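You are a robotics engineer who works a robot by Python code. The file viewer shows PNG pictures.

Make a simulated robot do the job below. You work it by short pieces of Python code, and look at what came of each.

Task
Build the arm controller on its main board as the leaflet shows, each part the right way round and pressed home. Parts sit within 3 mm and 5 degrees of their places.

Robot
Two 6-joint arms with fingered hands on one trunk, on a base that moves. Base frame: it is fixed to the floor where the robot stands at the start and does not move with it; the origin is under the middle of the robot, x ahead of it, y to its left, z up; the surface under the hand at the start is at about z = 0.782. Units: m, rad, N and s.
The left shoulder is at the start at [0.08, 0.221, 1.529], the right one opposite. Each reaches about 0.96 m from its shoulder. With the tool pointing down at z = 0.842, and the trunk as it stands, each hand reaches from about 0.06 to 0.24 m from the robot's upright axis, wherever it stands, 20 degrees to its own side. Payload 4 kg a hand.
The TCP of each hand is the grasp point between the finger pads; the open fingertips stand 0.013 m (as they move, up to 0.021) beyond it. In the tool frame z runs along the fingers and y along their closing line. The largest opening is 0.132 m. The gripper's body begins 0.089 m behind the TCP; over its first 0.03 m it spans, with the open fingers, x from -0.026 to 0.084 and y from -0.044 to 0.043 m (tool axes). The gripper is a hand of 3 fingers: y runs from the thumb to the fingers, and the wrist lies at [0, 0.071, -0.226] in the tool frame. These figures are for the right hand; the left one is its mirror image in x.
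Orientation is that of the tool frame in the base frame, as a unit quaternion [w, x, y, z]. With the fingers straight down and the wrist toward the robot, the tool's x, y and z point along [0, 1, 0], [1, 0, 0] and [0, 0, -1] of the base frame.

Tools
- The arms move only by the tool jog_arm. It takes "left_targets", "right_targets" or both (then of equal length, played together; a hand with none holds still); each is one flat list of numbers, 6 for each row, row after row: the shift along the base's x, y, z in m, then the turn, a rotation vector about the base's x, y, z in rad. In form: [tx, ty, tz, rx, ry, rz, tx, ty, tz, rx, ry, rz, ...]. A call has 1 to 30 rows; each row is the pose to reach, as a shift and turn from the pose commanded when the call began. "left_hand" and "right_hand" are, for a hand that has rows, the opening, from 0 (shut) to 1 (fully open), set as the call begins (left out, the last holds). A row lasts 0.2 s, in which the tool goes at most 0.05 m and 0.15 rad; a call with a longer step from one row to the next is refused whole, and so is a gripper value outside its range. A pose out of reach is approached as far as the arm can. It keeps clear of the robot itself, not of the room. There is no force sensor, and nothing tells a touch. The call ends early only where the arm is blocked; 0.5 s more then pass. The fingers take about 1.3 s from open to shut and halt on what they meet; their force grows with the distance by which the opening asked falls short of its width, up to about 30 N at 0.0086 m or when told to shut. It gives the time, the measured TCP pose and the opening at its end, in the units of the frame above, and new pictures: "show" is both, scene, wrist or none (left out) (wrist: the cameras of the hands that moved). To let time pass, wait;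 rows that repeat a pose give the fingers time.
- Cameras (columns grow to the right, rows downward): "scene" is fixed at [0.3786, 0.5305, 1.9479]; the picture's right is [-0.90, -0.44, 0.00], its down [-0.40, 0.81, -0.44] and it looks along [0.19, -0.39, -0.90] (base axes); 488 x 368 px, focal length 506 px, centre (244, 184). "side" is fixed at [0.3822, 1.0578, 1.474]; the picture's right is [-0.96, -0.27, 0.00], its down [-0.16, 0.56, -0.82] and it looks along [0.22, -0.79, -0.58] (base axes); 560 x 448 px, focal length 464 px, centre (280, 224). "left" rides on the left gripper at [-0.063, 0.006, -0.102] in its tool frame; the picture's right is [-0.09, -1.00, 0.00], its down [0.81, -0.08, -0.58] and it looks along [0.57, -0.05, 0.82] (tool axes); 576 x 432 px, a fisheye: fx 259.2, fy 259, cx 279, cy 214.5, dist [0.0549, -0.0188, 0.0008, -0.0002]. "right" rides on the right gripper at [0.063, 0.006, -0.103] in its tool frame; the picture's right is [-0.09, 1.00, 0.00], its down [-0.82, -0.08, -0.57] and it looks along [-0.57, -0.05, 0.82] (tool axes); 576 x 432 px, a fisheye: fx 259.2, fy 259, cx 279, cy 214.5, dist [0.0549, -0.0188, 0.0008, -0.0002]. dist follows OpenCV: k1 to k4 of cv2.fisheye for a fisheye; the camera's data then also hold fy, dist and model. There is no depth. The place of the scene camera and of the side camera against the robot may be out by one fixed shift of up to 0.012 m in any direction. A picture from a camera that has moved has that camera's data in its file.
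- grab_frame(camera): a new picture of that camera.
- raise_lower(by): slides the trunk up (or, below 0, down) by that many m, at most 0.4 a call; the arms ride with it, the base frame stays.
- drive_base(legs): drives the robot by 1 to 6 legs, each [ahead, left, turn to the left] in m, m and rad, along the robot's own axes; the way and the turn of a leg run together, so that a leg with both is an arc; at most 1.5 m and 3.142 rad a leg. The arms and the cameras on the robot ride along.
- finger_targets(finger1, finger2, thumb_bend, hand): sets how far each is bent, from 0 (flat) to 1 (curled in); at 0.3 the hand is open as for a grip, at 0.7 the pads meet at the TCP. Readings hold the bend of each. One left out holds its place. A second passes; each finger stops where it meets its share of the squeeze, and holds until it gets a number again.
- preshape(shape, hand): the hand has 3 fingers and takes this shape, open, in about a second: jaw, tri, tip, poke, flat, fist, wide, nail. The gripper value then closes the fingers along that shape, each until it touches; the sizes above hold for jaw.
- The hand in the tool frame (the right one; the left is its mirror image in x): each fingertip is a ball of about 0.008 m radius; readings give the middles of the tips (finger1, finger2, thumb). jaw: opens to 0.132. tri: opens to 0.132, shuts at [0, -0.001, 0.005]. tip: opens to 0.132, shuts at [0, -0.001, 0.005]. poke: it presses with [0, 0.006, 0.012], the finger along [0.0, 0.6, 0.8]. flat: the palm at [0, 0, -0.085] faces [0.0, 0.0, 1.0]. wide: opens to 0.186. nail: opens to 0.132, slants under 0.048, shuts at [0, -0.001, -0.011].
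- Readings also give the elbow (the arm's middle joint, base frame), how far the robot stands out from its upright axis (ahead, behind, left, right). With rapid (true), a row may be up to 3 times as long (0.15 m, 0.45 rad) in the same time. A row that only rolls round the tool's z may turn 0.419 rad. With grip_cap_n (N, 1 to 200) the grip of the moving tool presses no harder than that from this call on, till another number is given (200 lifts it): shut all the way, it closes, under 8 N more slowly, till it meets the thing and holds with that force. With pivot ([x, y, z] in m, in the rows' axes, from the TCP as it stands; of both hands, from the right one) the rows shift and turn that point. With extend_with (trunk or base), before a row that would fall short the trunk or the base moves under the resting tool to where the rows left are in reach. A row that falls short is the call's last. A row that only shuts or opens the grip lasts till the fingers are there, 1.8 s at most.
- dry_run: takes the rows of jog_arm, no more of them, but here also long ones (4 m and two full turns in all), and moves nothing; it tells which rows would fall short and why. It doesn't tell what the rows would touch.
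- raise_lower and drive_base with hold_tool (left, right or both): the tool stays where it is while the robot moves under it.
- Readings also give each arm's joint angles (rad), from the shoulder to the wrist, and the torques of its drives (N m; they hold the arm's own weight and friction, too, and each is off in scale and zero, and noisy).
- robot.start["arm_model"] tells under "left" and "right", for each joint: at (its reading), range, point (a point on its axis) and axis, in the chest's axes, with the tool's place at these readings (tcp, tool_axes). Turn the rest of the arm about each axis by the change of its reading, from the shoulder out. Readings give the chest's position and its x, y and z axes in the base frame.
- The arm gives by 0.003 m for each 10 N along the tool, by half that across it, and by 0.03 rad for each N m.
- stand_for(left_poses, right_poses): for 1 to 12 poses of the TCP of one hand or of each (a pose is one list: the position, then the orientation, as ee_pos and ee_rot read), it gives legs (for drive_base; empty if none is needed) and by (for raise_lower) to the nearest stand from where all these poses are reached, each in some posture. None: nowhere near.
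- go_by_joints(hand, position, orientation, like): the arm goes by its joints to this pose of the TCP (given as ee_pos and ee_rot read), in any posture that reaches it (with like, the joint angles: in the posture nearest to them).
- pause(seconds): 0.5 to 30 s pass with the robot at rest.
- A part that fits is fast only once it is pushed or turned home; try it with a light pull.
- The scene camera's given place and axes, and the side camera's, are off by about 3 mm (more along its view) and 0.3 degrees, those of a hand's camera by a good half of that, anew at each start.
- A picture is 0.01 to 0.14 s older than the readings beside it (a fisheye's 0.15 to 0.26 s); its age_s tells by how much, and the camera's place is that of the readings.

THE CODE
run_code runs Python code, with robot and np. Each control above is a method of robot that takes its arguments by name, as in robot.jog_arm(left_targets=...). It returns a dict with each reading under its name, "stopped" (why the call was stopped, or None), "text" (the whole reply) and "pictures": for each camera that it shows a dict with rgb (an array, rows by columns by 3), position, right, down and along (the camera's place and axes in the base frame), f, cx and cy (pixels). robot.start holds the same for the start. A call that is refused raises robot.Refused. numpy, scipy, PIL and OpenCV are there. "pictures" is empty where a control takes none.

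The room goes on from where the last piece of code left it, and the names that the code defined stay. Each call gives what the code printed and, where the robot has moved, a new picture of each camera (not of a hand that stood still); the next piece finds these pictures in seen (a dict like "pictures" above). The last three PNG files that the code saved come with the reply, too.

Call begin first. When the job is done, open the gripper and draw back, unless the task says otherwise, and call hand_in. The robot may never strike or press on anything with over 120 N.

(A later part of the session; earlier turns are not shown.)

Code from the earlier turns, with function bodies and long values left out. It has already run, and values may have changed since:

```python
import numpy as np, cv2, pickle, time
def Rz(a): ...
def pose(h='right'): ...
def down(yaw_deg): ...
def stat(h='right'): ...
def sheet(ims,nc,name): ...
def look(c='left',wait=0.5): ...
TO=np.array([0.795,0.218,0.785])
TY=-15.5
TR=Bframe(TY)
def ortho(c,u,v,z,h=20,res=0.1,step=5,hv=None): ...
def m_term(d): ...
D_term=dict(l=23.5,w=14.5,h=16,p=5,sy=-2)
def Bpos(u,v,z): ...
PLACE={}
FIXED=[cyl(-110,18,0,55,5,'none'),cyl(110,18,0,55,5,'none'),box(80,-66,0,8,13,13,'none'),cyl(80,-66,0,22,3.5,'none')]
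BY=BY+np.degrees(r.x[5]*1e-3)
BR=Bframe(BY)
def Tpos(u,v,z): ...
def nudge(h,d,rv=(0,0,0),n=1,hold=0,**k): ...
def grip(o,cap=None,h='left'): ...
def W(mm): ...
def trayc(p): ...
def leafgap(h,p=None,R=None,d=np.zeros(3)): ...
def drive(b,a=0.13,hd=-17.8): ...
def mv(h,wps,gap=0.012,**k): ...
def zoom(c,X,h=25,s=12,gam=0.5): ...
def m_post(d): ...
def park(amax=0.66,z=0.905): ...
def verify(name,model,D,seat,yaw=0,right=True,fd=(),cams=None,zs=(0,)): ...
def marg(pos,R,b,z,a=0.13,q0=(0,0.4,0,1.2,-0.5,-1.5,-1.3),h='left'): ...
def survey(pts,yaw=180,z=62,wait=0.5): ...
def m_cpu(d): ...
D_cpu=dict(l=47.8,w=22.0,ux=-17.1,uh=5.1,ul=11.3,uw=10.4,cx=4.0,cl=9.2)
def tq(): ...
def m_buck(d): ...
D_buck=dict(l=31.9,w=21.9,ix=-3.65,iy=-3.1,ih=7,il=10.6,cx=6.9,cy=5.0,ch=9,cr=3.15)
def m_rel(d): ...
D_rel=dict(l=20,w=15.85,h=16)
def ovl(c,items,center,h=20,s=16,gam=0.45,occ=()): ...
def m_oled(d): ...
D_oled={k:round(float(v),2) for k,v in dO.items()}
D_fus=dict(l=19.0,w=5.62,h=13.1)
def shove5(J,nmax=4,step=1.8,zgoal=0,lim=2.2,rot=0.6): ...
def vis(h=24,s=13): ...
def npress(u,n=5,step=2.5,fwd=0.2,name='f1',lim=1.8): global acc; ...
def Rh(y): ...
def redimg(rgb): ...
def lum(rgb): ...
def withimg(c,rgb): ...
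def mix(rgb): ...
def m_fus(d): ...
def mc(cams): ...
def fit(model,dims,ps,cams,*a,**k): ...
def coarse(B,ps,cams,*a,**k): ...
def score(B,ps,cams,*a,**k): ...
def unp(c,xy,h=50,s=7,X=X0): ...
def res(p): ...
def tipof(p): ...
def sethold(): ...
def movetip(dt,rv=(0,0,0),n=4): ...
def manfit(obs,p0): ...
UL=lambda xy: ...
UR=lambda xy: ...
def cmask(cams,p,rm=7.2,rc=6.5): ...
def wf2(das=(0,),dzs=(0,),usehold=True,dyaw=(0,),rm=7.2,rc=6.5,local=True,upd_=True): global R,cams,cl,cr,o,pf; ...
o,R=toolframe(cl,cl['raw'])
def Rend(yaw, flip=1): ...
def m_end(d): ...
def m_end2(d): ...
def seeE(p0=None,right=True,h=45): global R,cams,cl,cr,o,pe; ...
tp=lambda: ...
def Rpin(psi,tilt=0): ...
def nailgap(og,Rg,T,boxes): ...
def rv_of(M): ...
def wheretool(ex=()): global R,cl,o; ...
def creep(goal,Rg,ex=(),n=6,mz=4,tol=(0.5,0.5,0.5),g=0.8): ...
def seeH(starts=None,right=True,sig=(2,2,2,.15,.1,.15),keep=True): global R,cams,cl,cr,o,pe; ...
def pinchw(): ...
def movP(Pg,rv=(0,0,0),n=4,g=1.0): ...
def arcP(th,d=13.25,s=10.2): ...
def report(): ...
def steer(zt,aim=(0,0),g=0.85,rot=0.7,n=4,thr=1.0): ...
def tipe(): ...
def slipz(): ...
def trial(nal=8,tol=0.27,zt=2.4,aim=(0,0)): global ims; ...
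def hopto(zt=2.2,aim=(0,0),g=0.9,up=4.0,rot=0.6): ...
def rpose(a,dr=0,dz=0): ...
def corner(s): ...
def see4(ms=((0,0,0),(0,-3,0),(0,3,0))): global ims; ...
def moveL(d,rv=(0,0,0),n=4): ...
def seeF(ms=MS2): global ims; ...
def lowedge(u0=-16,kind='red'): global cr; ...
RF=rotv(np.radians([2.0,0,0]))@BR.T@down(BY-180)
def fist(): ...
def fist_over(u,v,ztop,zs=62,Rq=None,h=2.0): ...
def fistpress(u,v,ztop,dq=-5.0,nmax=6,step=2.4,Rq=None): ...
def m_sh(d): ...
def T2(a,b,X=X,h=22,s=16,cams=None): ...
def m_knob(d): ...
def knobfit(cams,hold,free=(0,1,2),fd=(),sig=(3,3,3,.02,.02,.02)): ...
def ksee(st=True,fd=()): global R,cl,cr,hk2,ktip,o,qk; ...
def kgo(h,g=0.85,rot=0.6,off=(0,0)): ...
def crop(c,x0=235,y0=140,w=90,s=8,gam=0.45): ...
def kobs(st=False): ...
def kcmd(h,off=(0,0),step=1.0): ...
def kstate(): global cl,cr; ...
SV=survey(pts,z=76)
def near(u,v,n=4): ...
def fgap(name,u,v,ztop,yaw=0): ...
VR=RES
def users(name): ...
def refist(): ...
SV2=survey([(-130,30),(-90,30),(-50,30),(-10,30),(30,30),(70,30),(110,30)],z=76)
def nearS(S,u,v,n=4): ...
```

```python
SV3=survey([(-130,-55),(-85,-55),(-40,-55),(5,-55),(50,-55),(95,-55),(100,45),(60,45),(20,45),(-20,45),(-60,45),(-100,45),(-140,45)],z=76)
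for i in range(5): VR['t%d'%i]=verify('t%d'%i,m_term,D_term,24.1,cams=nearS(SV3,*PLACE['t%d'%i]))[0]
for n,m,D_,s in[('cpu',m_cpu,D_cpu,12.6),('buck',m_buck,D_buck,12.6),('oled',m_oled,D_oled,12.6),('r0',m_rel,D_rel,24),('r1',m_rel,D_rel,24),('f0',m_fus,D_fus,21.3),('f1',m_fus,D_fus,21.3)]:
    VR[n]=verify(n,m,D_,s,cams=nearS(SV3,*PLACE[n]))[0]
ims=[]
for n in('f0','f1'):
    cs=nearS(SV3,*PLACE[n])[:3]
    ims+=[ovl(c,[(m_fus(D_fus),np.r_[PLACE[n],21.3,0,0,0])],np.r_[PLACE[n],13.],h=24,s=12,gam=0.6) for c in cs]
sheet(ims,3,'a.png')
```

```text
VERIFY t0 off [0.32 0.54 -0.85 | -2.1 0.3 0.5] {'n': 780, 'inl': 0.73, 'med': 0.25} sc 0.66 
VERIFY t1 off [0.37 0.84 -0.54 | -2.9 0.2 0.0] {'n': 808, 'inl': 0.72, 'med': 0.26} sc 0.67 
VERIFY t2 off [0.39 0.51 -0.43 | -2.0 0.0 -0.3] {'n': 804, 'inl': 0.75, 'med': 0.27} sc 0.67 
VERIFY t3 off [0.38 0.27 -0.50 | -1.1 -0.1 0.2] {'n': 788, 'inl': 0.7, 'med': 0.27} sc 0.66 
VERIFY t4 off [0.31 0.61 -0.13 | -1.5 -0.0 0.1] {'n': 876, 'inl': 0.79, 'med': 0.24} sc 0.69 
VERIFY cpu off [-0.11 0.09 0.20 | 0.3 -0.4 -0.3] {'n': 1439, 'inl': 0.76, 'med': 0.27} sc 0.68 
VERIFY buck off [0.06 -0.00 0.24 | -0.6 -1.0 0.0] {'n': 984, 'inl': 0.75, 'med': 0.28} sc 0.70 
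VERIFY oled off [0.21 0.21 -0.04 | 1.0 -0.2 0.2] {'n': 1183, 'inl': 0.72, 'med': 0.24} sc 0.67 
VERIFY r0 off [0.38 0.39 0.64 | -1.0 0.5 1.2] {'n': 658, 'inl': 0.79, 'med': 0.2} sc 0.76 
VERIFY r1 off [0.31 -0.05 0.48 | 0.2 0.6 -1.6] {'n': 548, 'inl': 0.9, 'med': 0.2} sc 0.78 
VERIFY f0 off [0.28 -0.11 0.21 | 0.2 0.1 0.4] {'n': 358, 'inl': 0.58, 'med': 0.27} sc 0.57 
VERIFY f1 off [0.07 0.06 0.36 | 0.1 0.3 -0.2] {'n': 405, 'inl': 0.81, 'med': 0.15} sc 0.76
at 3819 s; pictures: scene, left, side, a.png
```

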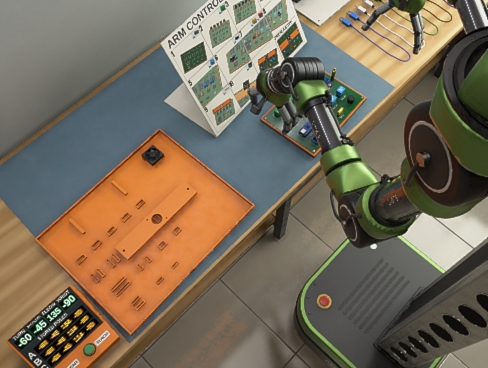

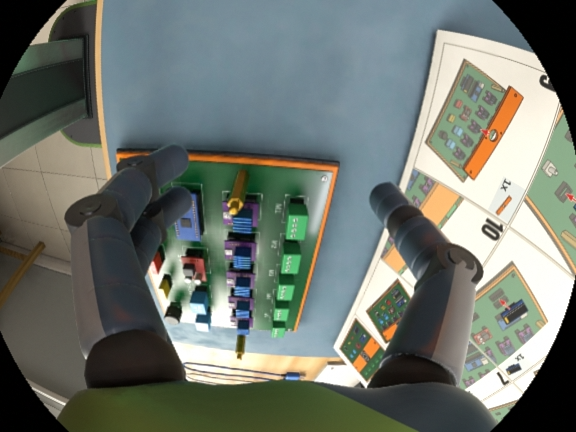

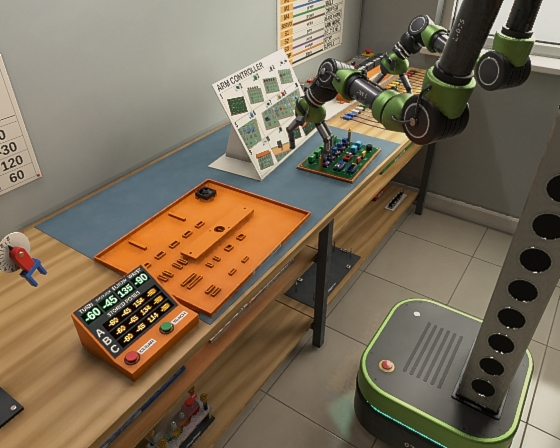

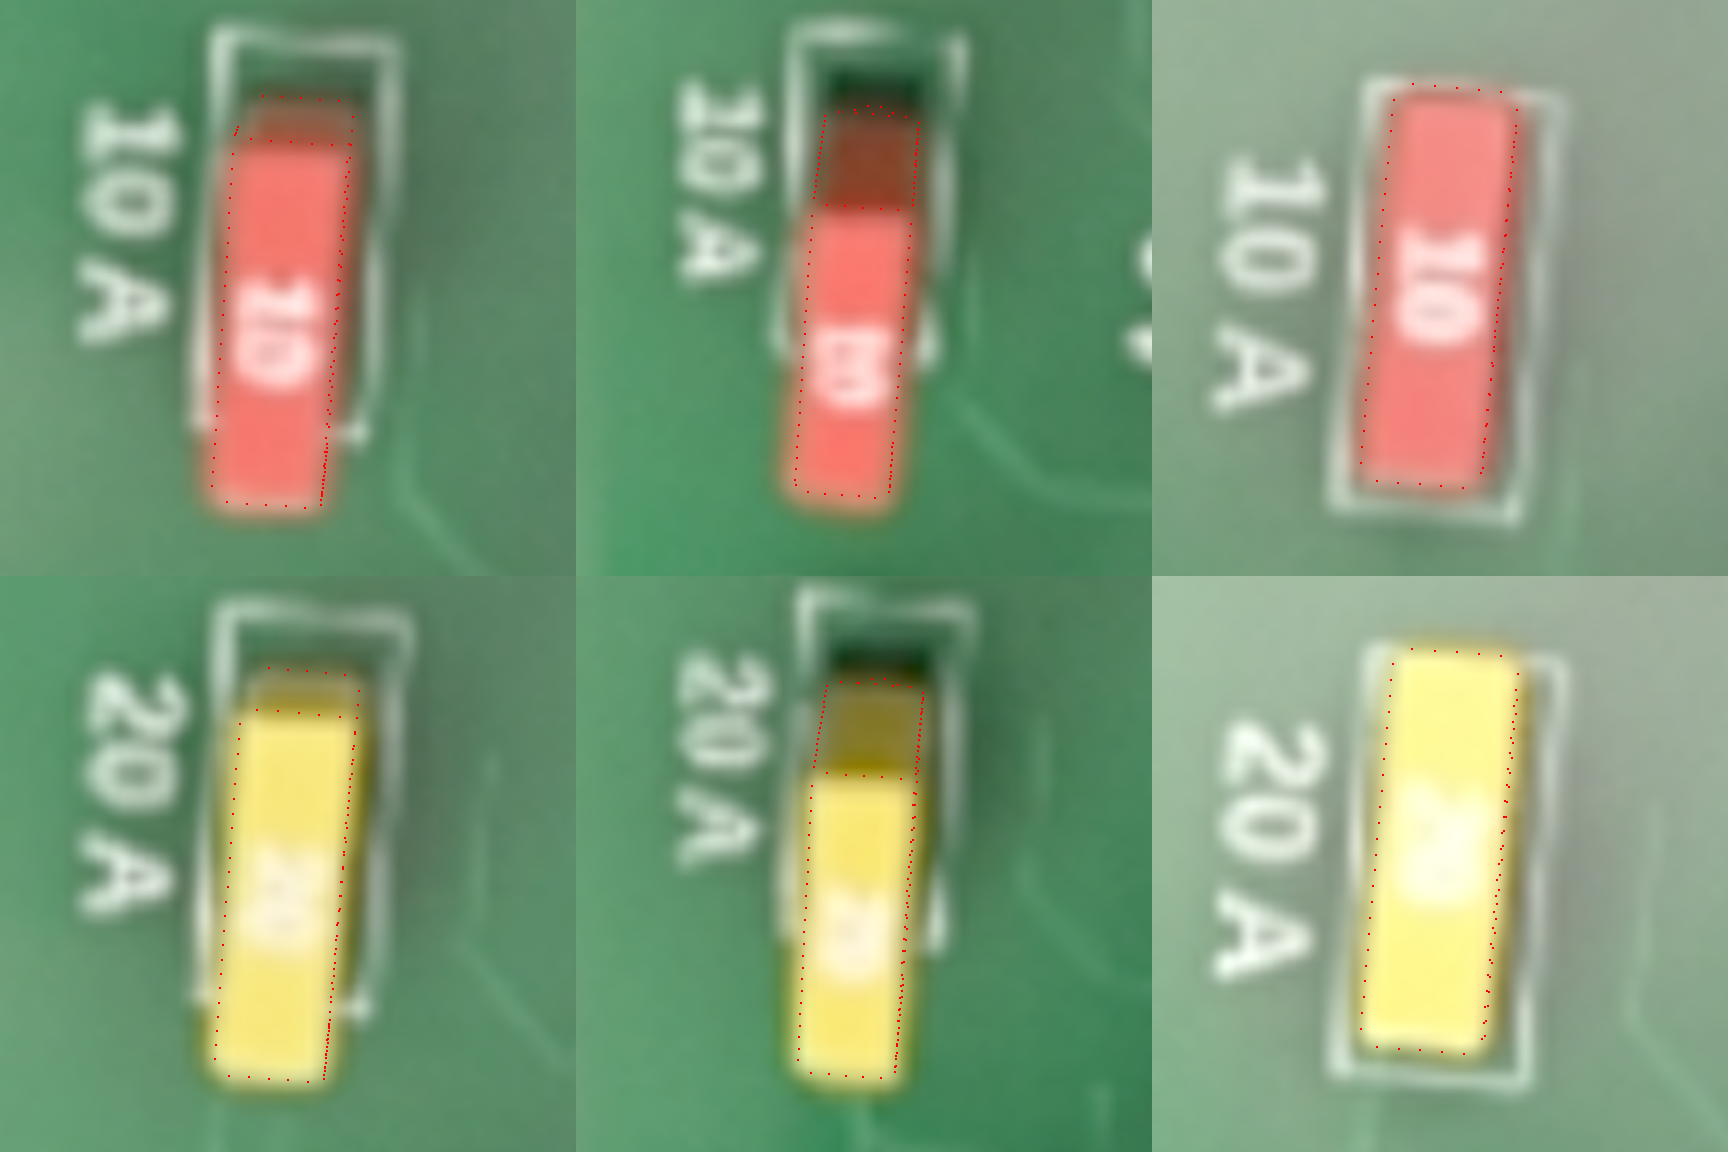

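```python
SV4=survey([(-140,30),(-100,30),(-60,30),(-20,30),(20,30),(60,30),(100,30)],z=76)
for i in range(5): verify('t%d'%i,m_term,D_term,24.1,cams=nearS(SV4,*PLACE['t%d'%i]))
print('before:')
for i in range(5): verify('t%d'%i,m_term,D_term,24.1,cams=nearS(SV2,*PLACE['t%d'%i]))
ims=[]
for S in(SV2,SV4):
    for i in range(5):
        c=sorted(S,key=lambda c:abs(c['position'][0]-(PLACE['t%d'%i][0]-90)))[0]
        ims.append(ovl(c,[(m_term(D_term),np.r_[PLACE['t%d'%i],24.1,0,0,0])],np.r_[PLACE['t%d'%i],14.],h=24,s=8,gam=0.7))
sheet(ims,5,'a.png')
```

```text
VERIFY t0 off [-0.12 0.43 0.18 | -1.6 -0.0 0.7] {'n': 840, 'inl': 0.84, 'med': 0.2} sc 0.75 
VERIFY t1 off [-0.06 0.71 0.41 | -2.2 -0.3 0.4] {'n': 841, 'inl': 0.82, 'med': 0.19} sc 0.75 
VERIFY t2 off [-0.01 0.39 0.51 | -1.4 -0.5 -0.2] {'n': 839, 'inl': 0.83, 'med': 0.21} sc 0.75 
VERIFY t3 off [0.05 0.21 0.20 | -0.9 -0.2 0.2] {'n': 844, 'inl': 0.82, 'med': 0.22} sc 0.73 
VERIFY t4 off [0.02 0.62 0.34 | -2.0 -0.7 -0.1] {'n': 873, 'inl': 0.85, 'med': 0.21} sc 0.73 
before:
VERIFY t0 off [-0.06 0.04 0.21 | -0.3 0.2 0.5] {'n': 839, 'inl': 0.83, 'med': 0.21} sc 0.73 
VERIFY t1 off [0.06 -0.04 0.13 | -0.2 0.1 0.2] {'n': 836, 'inl': 0.86, 'med': 0.2} sc 0.75 
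VERIFY t2 off [-0.01 -0.08 0.21 | -0.1 -0.1 0.3] {'n': 822, 'inl': 0.81, 'med': 0.2} sc 0.73 
VERIFY t3 off [0.18 0.06 -0.13 | -0.3 0.1 0.8] {'n': 835, 'inl': 0.81, 'med': 0.23} sc 0.72 
VERIFY t4 off [0.21 -0.01 0.02 | -0.1 -0.4 0.2] {'n': 872, 'inl': 0.85, 'med': 0.2} sc 0.73
at 3830 s; pictures: scene, left, side, a.png
```

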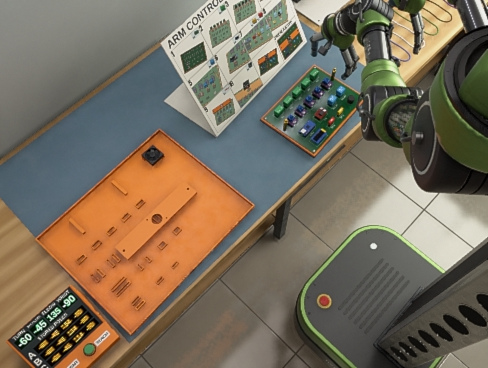

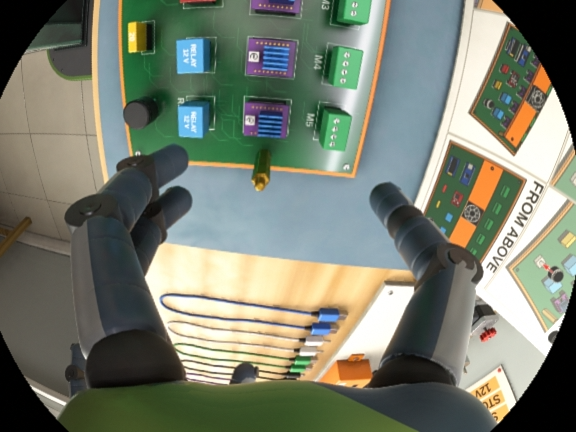

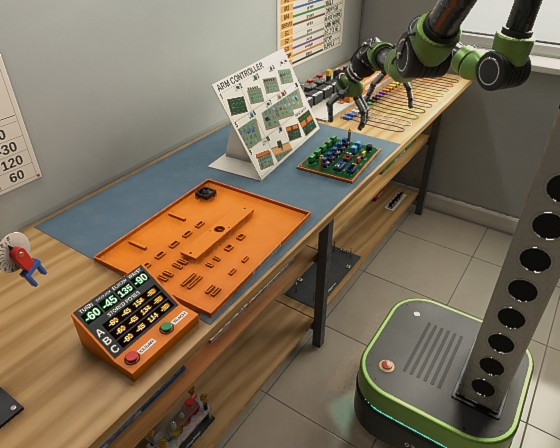

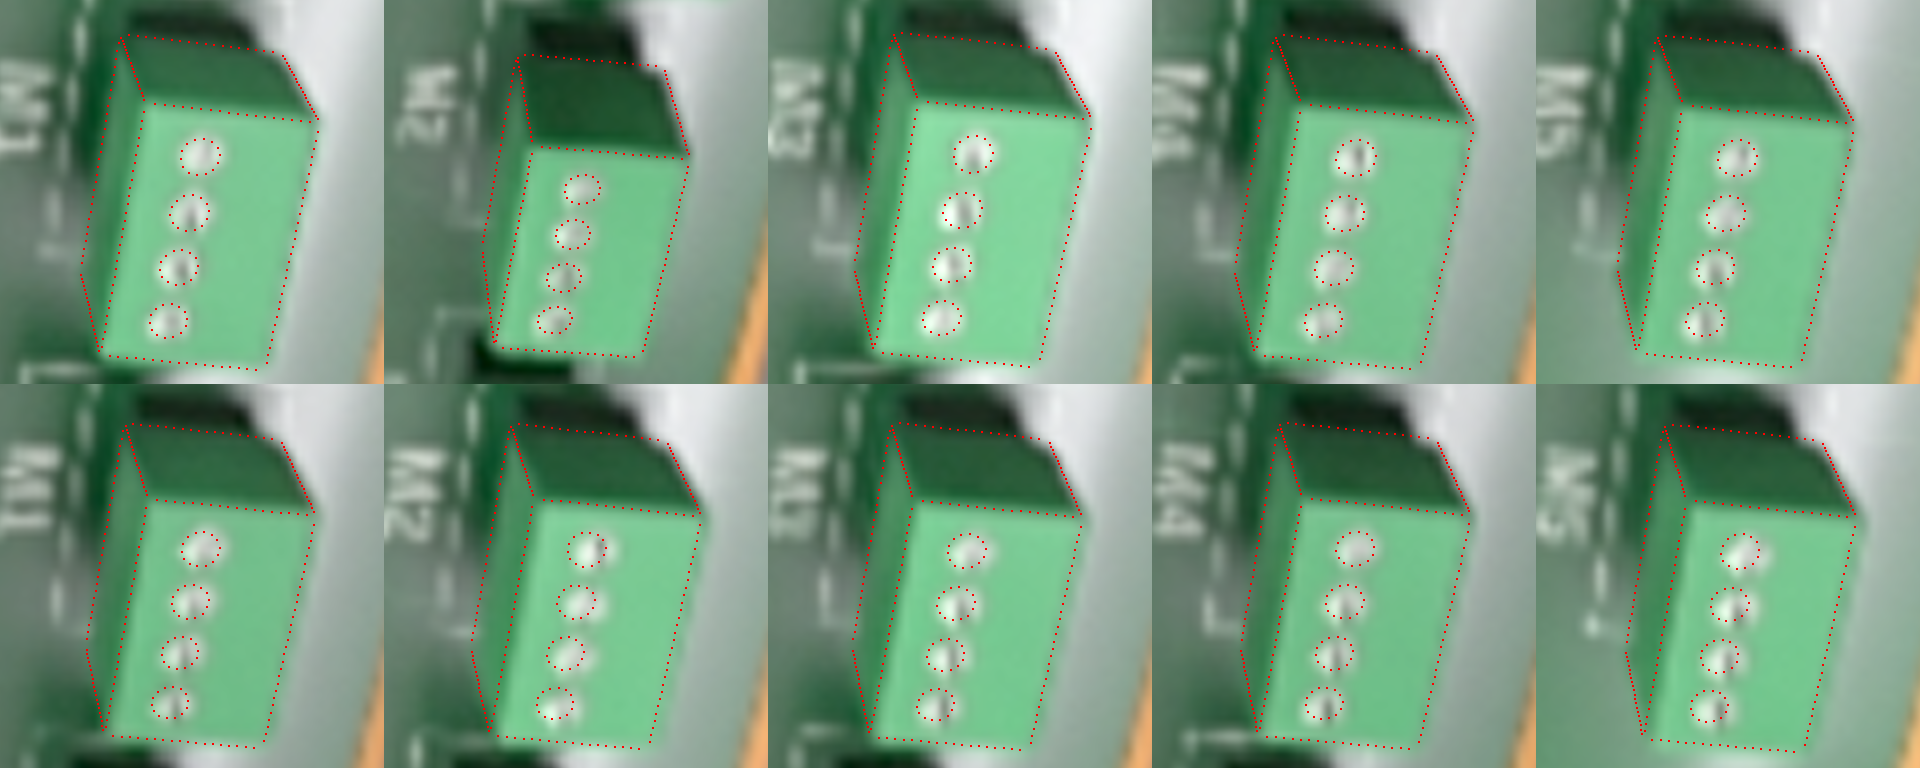

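```python
mv('left',[(Bpos(-40,45,76),BR@RF)],step=0.025)
refist(); fistpress(-40,57.3,24.6,dq=-4.0)
mv('left',[(Bpos(-40,45,76),BR@RF)],step=0.025); grip(W(90),200)
S=survey([(-20,30),(-60,30),(-100,30)],z=76); verify('t1',m_term,D_term,24.1,cams=S); verify('t0',m_term,D_term,24.1,cams=S)
```

```text
at [-39.6  58.   47.6] err [ 0.2  0.6 -8.8] [-0.2 -0.1 -0.3] [[1.1, 2.3], [-0.4, 3.2], [1.9, -1.1]]
  at [-39.1  57.2  40.6] err [-0.3  1.4 -1.8] [-0.2 -0.1 -0.3] [[1.1, 2.3], [-0.4, 3.2], [1.9, -1.1]]
  at [-39.3  57.9  39. ] err [-0.1  0.7 -0.2] [-0.2 -0.1 -0.3] [[1.1, 2.3], [-0.4, 3.2], [1.9, -1.1]]
  at [-39.9  58.9  38.2] err [ 0.5 -0.3  0.6] [-0.2 -0.1 -0.3] [[1.1, 2.3], [-0.4, 3.2], [1.9, -1.1]]
    push 2.4 [-39.4  58.4  37.3] [-0.8 -0.7]
    push 4.8 [-39.3  58.4  37.1] [-2.1 -1.8]
    push 7.2 [-39.2  58.4  36.8] [-3.3 -3. ]
    push 9.6 [-39.   58.9  36.6] [-5.1 -4.6]
VERIFY t1 off [0.02 0.87 0.21 | -2.5 -0.4 0.7] {'n': 663, 'inl': 0.85, 'med': 0.21} sc 0.76 
VERIFY t0 off [-0.16 0.29 0.69 | -1.4 0.2 1.0] {'n': 625, 'inl': 0.86, 'med': 0.19} sc 0.78
at 3859 s; pictures: scene, left, side
```

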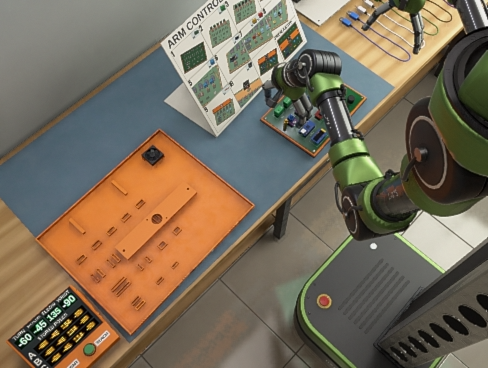

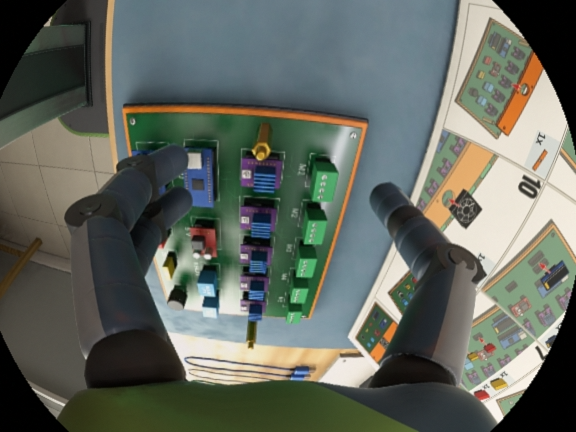

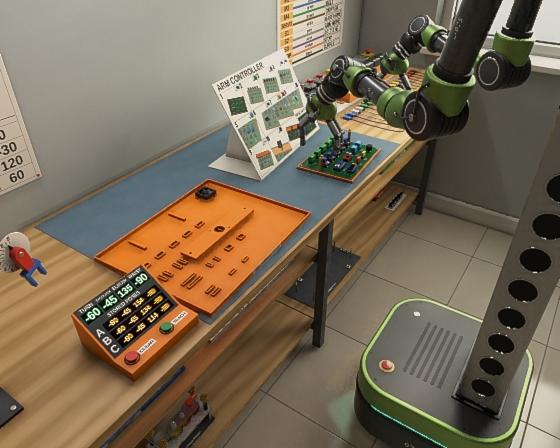

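```python
def dragpress(u,v,ztop,dv,Rq=None):
    og=fist_over(u,v,ztop,Rq=Rq); t0=tq(); tot=0; v0=o[1]; lat=0
    for i in range(5):
        nudge('left',BR@np.array([0,-0.2 if tot>2 else 0,-2.0])/1000,n=4); lat+=0.2*(tot>2); tot+=2.0; wheretool(); d=tq()-t0; print('    push %.1f'%tot,o.round(1),d.round(1))
        if d[1]>-1.3: v0=o[1]
        if d[1]<-2.8: break
    for i in range(5):
        if o[1]<v0+dv+0.15: break
        nudge('left',BR@np.array([0,-0.6,0])/1000,n=2); wheretool(); print('    drag',o.round(2),'v0 %.2f'%v0,(tq()-t0).round(1))
    nudge('left',BR@np.array([0,0.5,tot+2])/1000,n=5); nudge('left',BR@np.array([0,0,18])/1000,n=4)
mv('left',[(Bpos(-40,45,76),BR@RF)],step=0.025)
refist(); dragpress(-40,59.0,24.6,-0.8)
mv('left',[(Bpos(-40,45,76),BR@RF)],step=0.025); grip(W(90),200)
S=survey([(-20,30),(-60,30),(-100,30)],z=76); verify('t1',m_term,D_term,24.1,cams=S);
```

```text
at [-39.7  58.1  46.6] err [ 0.3  2.2 -7.8] [-0.   0.  -0.2] [[0.2, 2.7], [0.3, 2.6], [1.7, 0.2]]
  at [-39.9  60.7  41. ] err [ 0.5 -0.4 -2.2] [-0.   0.  -0.2] [[0.2, 2.7], [0.3, 2.6], [1.7, 0.2]]
  at [-39.3  60.   38.7] err [-0.1  0.3  0.1] [ 0.   0.  -0.2] [[0.2, 2.7], [0.3, 2.6], [1.7, 0.2]]
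    push 2.0 [-39.1  60.3  37.9] [ 0.  -0.1]
    push 4.0 [-39.3  59.9  37. ] [-0.7 -1.1]
    push 6.0 [-39.2  59.9  36.6] [-2.1 -2.5]
    push 8.0 [-38.9  60.3  36.3] [-3.8 -4. ]
    drag [-38.83  60.21  36.25] v0 59.91 [-4.2 -3.5]
    drag [-38.76  59.26  36.04] v0 59.91 [-2.9 -3.6]
VERIFY t1 off [0.03 0.27 0.12 | -1.0 -0.5 0.6] {'n': 656, 'inl': 0.85, 'med': 0.2} sc 0.74
at 3887 s; pictures: scene, side
```

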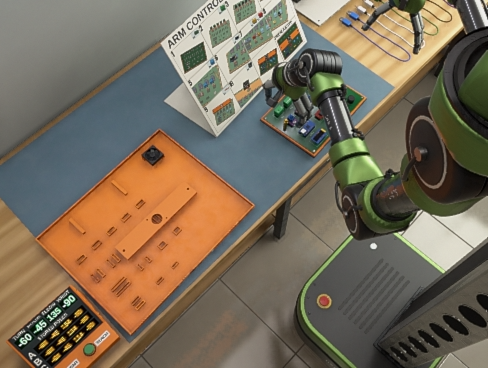

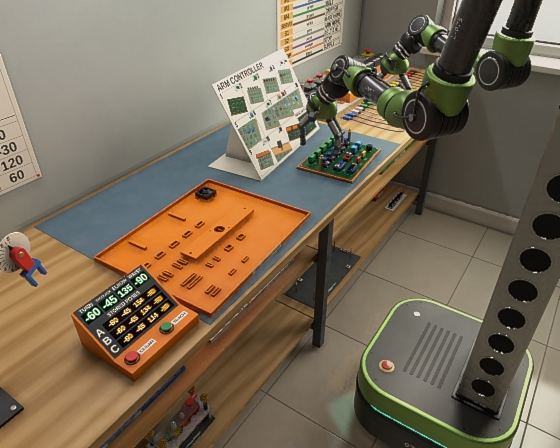

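```python
for i,dv in[(0,-0.5),(2,-0.5),(4,-0.7)]:
    u=PLACE['t%d'%i][0]; mv('left',[(Bpos(u,56,76),BR@RF)],step=0.025)
    refist(); print('t',i); dragpress(u,59.0,24.6,dv,Rq=Rz(np.radians(8 if i==4 else 0))@RF)
    p,R0=pose('left'); mv('left',[(p*[1,1,0]+[0,0,Bpos(0,0,76)[2]],R0)],step=0.025)
mv('left',[(Bpos(80,40,76),BR@RF)],step=0.025); grip(W(90),200)
SV4=survey([(100,30),(60,30),(20,30),(-20,30),(-60,30),(-100,30),(-140,30)],z=76)
for i in range(5): verify('t%d'%i,m_term,D_term,24.1,cams=nearS(SV4,*PLACE['t%d'%i]))
```

```text
t 0
  at [-79.4  60.6  47.4] err [-0.  -0.3 -8.6] [ 0.3  0.1 -0.2] [[-1.1, 1.8], [-1.0, 2.8], [0.4, -0.9]]
  at [-80.   60.2  41. ] err [ 0.6  0.1 -2.2] [ 0.2  0.1 -0.2] [[-1.1, 1.8], [-1.0, 2.8], [0.4, -0.9]]
  at [-79.3  59.9  39.6] err [-0.1  0.4 -0.8] [ 0.2  0.1 -0.2] [[-1.1, 1.8], [-1.0, 2.8], [0.4, -0.9]]
    push 2.0 [-79.   60.3  37.5] [-0.1  0. ]
    push 4.0 [-79.   60.2  36.8] [-1.6 -0.9]
    push 6.0 [-79.   60.   36.4] [-2.7 -2.6]
    push 8.0 [-79.   60.   36.2] [-3.2 -3.2]
    drag [-78.95  60.03  36.2 ] v0 60.18 [-3.3 -3.2]
    drag [-78.81  59.8   36.08] v0 60.18 [-3.6 -3.1]
t 2
  at [ 0.6 59.3 47.4] err [-0.   1.  -8.6] [ 0.  -0.3 -0.2] [[-1.3, 3.4], [-1.2, 3.3], [1.5, -0.1]]
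  at [ 0.4 60.7 40.5] err [ 0.2 -0.4 -1.7] [-0.  -0.2 -0.2] [[-1.3, 3.4], [-1.2, 3.3], [1.5, -0.1]]
  at [-0.1 61.7 39.6] err [ 0.7 -1.4 -0.8] [ 0.  -0.2 -0.2] [[-1.3, 3.4], [-1.2, 3.3], [1.5, -0.1]]
  at [ 0.1 59.7 38.8] err [ 0.5  0.6 -0. ] [ 0.  -0.3 -0.2] [[-1.3, 3.4], [-1.2, 3.3], [1.5, -0.1]]
  at [ 1.  60.6 38.9] err [-0.4 -0.3 -0.1] [ 0.  -0.3 -0.2] [[-1.3, 3.4], [-1.2, 3.3], [1.5, -0.1]]
    push 2.0 [ 0.9 60.5 37.1] [-0.5 -0.8]
    push 4.0 [ 1.  60.5 36.8] [-1.4 -1.2]
    push 6.0 [ 1.  60.2 36.2] [-3.8 -2.5]
    push 8.0 [ 1.1 60.3 36. ] [-4.7 -3.3]
    drag [ 1.19 60.19 35.91] v0 60.53 [-5.1 -4. ]
    drag [ 1.17 59.59 35.83] v0 60.53 [-5.2 -3.6]
t 4
  at [80.6 60.1 46. ] err [-0.1  0.3 -7.2] [ 0.4 -0.4  0. ] [[0.5, 3.1], [-1.0, 2.7], [0.8, 0.4]]
  at [80.9 60.9 40. ] err [-0.5 -0.5 -1.2] [ 0.5 -0.2  0. ] [[0.5, 3.1], [-1.0, 2.7], [0.8, 0.4]]
  at [80.4 59.5 39.5] err [-0.   0.9 -0.7] [ 0.5 -0.2  0. ] [[0.5, 3.1], [-1.0, 2.7], [0.8, 0.4]]
  at [80.2 60.9 38.7] err [ 0.2 -0.5  0.1] [ 0.5 -0.2  0. ] [[0.5, 3.1], [-1.0, 2.7], [0.8, 0.4]]
  at [80.6 59.8 39.2] err [-0.2  0.6 -0.4] [ 0.5 -0.1  0. ] [[0.5, 3.1], [-1.0, 2.7], [0.8, 0.4]]
  at [80.5 60.  39. ] err [-0.1  0.3 -0.2] [ 0.5 -0.2  0. ] [[0.5, 3.1], [-1.0, 2.7], [0.8, 0.4]]
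    push 2.0 [80.6 59.9 37.7] [ 0.  -0.1]
    push 4.0 [80.4 60.2 36.9] [-0.8 -1. ]
    push 6.0 [80.6 60.3 36.3] [-3.3 -1.9]
    push 8.0 [81.3 61.  35.7] [-5.  -3.4]
    drag [81.22 60.57 35.66] v0 60.24 [-4.8 -2.7]
    drag [81.26 60.51 35.61] v0 60.24 [-4.7 -3. ]
    drag [81.26 60.04 35.6 ] v0 60.24 [-5. -3.]
    drag [81.3  59.95 35.57] v0 60.24 [-4.7 -3. ]
    drag [81.46 59.38 35.43] v0 60.24 [-5.1 -3. ]
VERIFY t0 off [-0.08 0.32 0.38 | -1.3 0.1 0.9] {'n': 840, 'inl': 0.83, 'med': 0.18} sc 0.74 
VERIFY t1 off [-0.05 0.10 0.30 | -0.6 -0.4 0.5] {'n': 835, 'inl': 0.83, 'med': 0.21} sc 0.73 
VERIFY t2 off [0.16 0.25 0.02 | -0.7 -0.2 -0.1] {'n': 833, 'inl': 0.82, 'med': 0.19} sc 0.74 
VERIFY t3 off [-0.04 0.12 0.42 | -0.8 -0.1 0.1] {'n': 837, 'inl': 0.84, 'med': 0.19} sc 0.75 
VERIFY t4 off [0.29 0.12 -0.36 | -0.3 -0.3 0.2] {'n': 876, 'inl': 0.85, 'med': 0.2} sc 0.74
at 3977 s; pictures: scene, left, side
```

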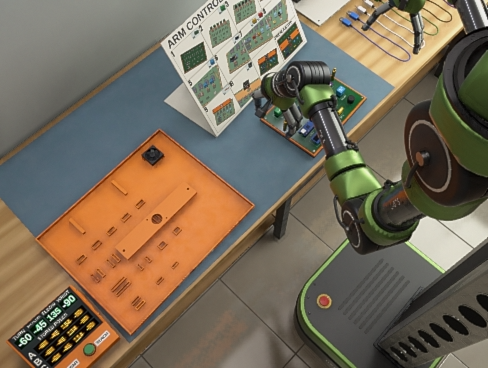

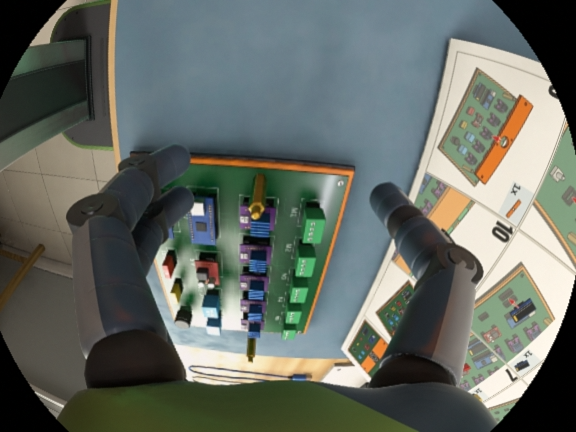

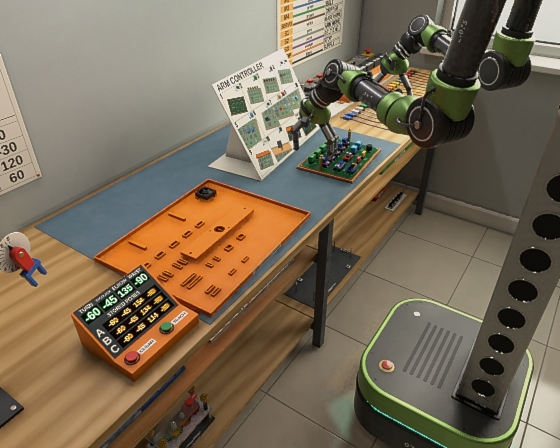

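```python
ALLC=SV+SV2+SV3+SV4
print([(np.round(b['c'],1).tolist(),np.round(b['h'],1).tolist()) for b in FIXED if abs(abs(b['c'][0])-109)<3])
def pcams(u,n=4):
    out=[]
    for du in(-20,-55,-90,-130):
        c=sorted([c for c in ALLC if not any(c is x for x in out)],key=lambda c:abs(c['position'][0]-(u+du))+0.5*abs(c['position'][1]-18))[0]; out.append(c)
    return out
ims=[]
DP=dict(h=42.,r=5.,ph=8.,pr=3.)
for u in(-109,109):
    cs=pcams(u); print([c['position'].round(0).tolist() for c in cs])
    ims+=[ovl(c,[(m_post(DP),np.array([u,18,0,0,0,0.]))],np.array([u,18,42.]),h=22,s=11,gam=0.7) for c in cs]
sheet(ims,4,'a.png')
```

```text
[([-109.0, 18.0, 25.0], [5.0, 5.0, 25.0]), ([109.0, 18.0, 25.0], [5.0, 5.0, 25.0])]
[[-122.0, 23.0, 179.0], [-161.0, 23.0, 180.0], [-201.0, 23.0, 179.0], [-201.0, 38.0, 178.0]]
[[50.0, 23.0, 179.0], [49.0, 22.0, 179.0], [10.0, 26.0, 177.0], [-31.0, 23.0, 177.0]]
at 3977 s; pictures: a.png
```

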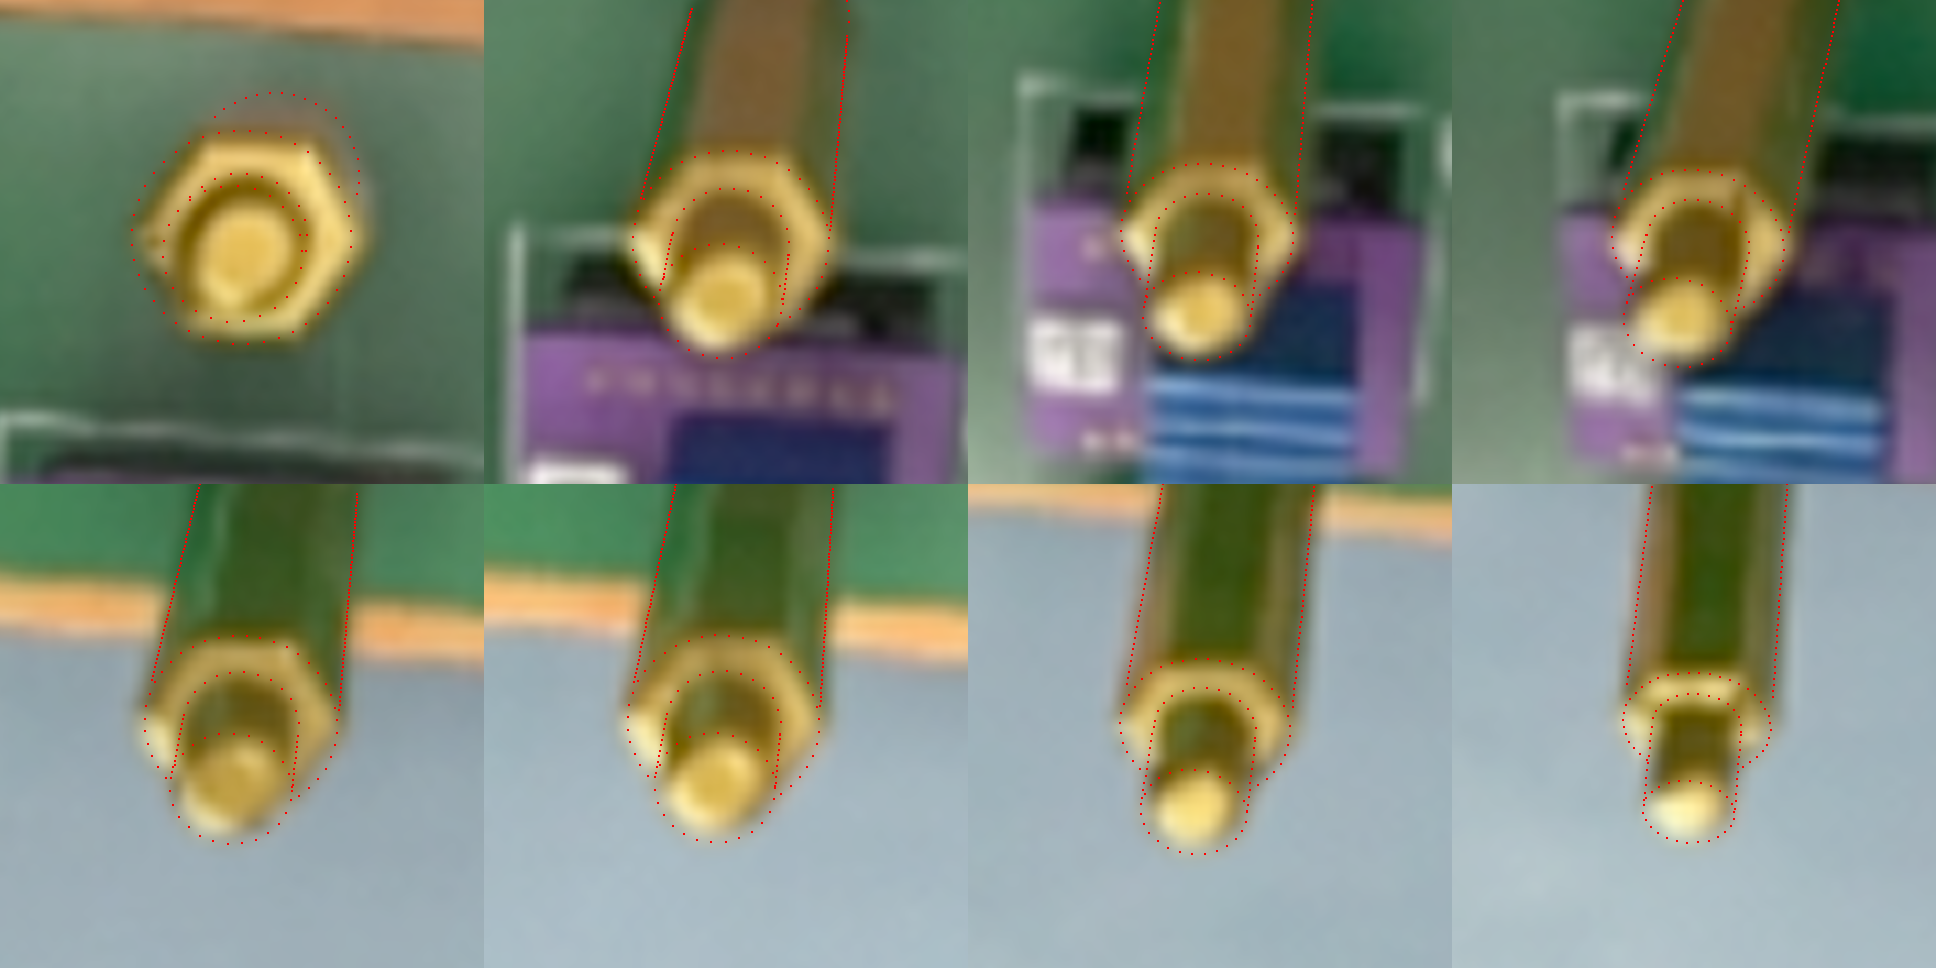

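```python
mv('left',[(Bpos(-60,-60,90),down(BY-180))],step=0.03)
observer_far=pose('right'); 
park(); stat(); print(leafgap('left'),leafgap('right'))
for b in(0.36,0.42,0.48):
    print(b,[[round(marg(Tpos(u,-8,z),down(TY-180),b,1.48)[0],2) for u in(-100,-50,0,50,100,150)] for z in(18,60)])
```

```text
right [ 0.4439 -0.5016  0.9053] yaw 176.3 z [ 0.0148  0.2424 -0.9701] w 0.1317 q [ 0.588 -0.026  0.     1.775  0.653 -1.41   2.405] chest [0.1285, -0.0276, 1.4777] t 3979.5
0.18975467880434302 0.18048187964934007
0.36 [[0.04, 0.21, 0.37, 0.51, 0.65, 0.78], [0.02, 0.17, 0.32, 0.45, 0.57, 0.68]]
0.42 [[0.24, 0.4, 0.54, 0.68, 0.81, 0.64], [0.2, 0.34, 0.47, 0.59, 0.71, 0.83]]
0.48 [[0.43, 0.57, 0.7, 0.84, 0.59, -1], [0.37, 0.5, 0.62, 0.73, 0.85, 0.56]]
at 3979 s; pictures: scene, left, side
```

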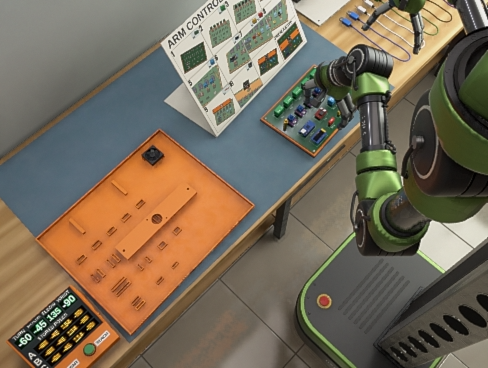

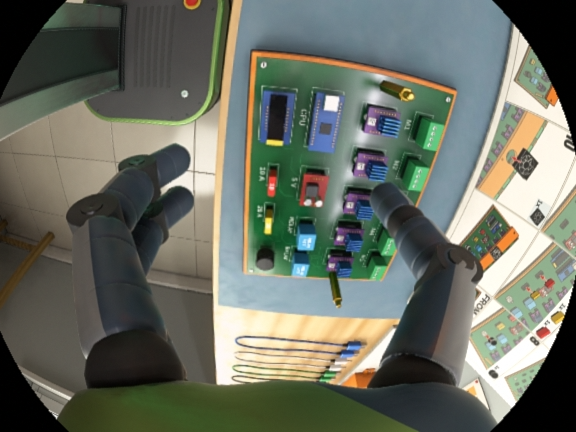

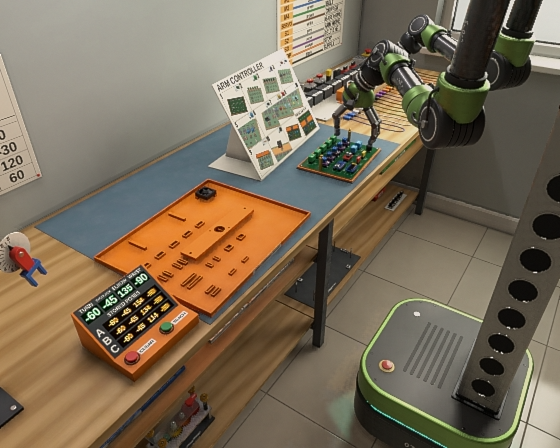

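```python
drive(0.44); stat()
p,_=pose('right'); print('right in tray',(TR.T@(p-TO)*1000).round(0))
BC=[]
for u,v,z,y in[(-30,-8,60,-180),(-90,-8,50,-180),(30,-8,55,-180),(85,-8,55,-180),(22,-45,45,-100),(-60,-45,45,-100)]:
    p,R0=pose('left'); mv('left',[(Tpos(u,v,z+15),down(TY+y)),(Tpos(u,v,z),down(TY+y))],step=0.025); BC.append(trayc(look()))
print([c['position'].round(0).tolist() for c in BC])
sheet([np.array(c['raw']['rgb']) for c in BC],3,'a.png')
```

```text
base [  0.129   0.433 -18.163] None
right [ 0.568  -0.1053  0.9048] yaw 175.9 z [ 0.0157  0.2425 -0.97  ] w 0.1317 q [ 0.588 -0.026  0.     1.775  0.653 -1.41   2.405] chest [0.2562, 0.3706, 1.4772] t 3982.2
right in tray [ 372. -132.  120.]
[[-94.0, -15.0, 162.0], [-152.0, -14.0, 152.0], [-33.0, -13.0, 158.0], [24.0, -13.0, 157.0], [17.0, -109.0, 148.0], [-66.0, -107.0, 146.0]]
at 3997 s; pictures: scene, right, left, side, a.png
```

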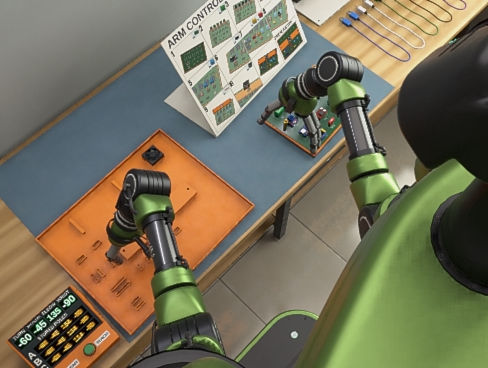

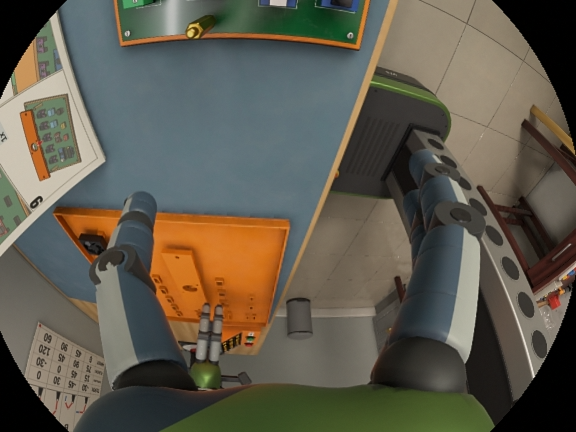

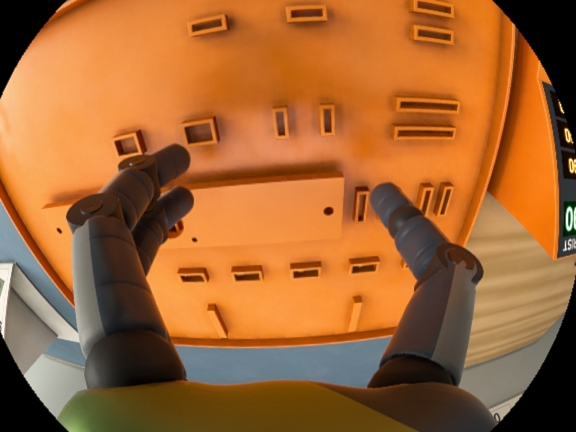

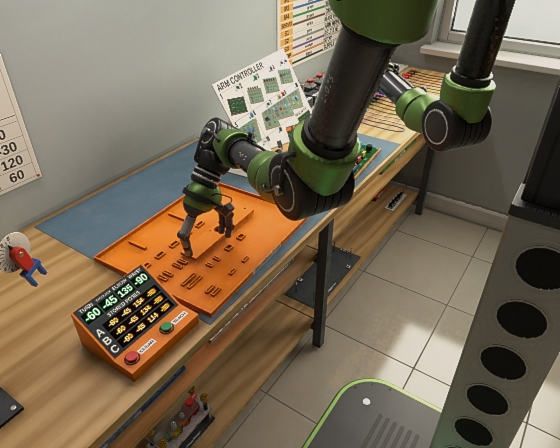

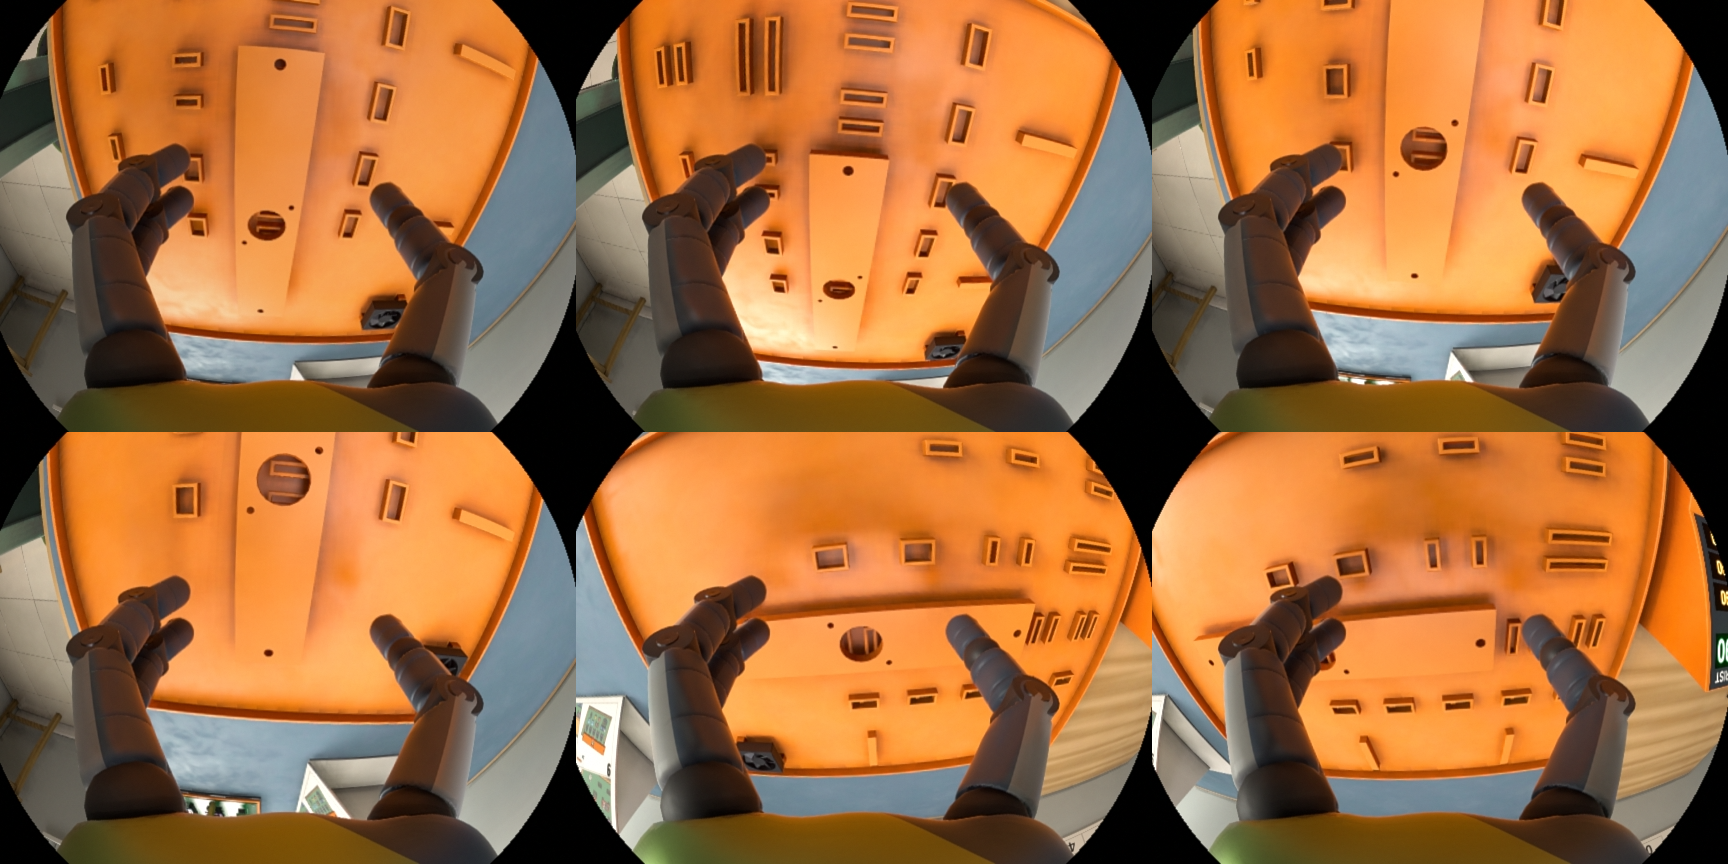

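```python
ims=[ortho(BC[i],22,-8,11.5,h=135,hv=40,res=0.15,step=20) for i in(0,2,3,4)]
print(ims[0].shape if hasattr(ims[0],'shape') else ims[0].size)
sheet(ims[:2],1,'a.png'); sheet(ims[2:],1,'b.png')
sheet([zoom(BC[1],np.array([-96,-8,9.]),h=50,s=9,gam=0.9),zoom(BC[5],np.array([-85,-25,9.]),h=50,s=9,gam=0.9)],2,'c.png')
```

```text
(534, 1801, 3)
at 3997 s; pictures: a.png, b.png, c.png
```

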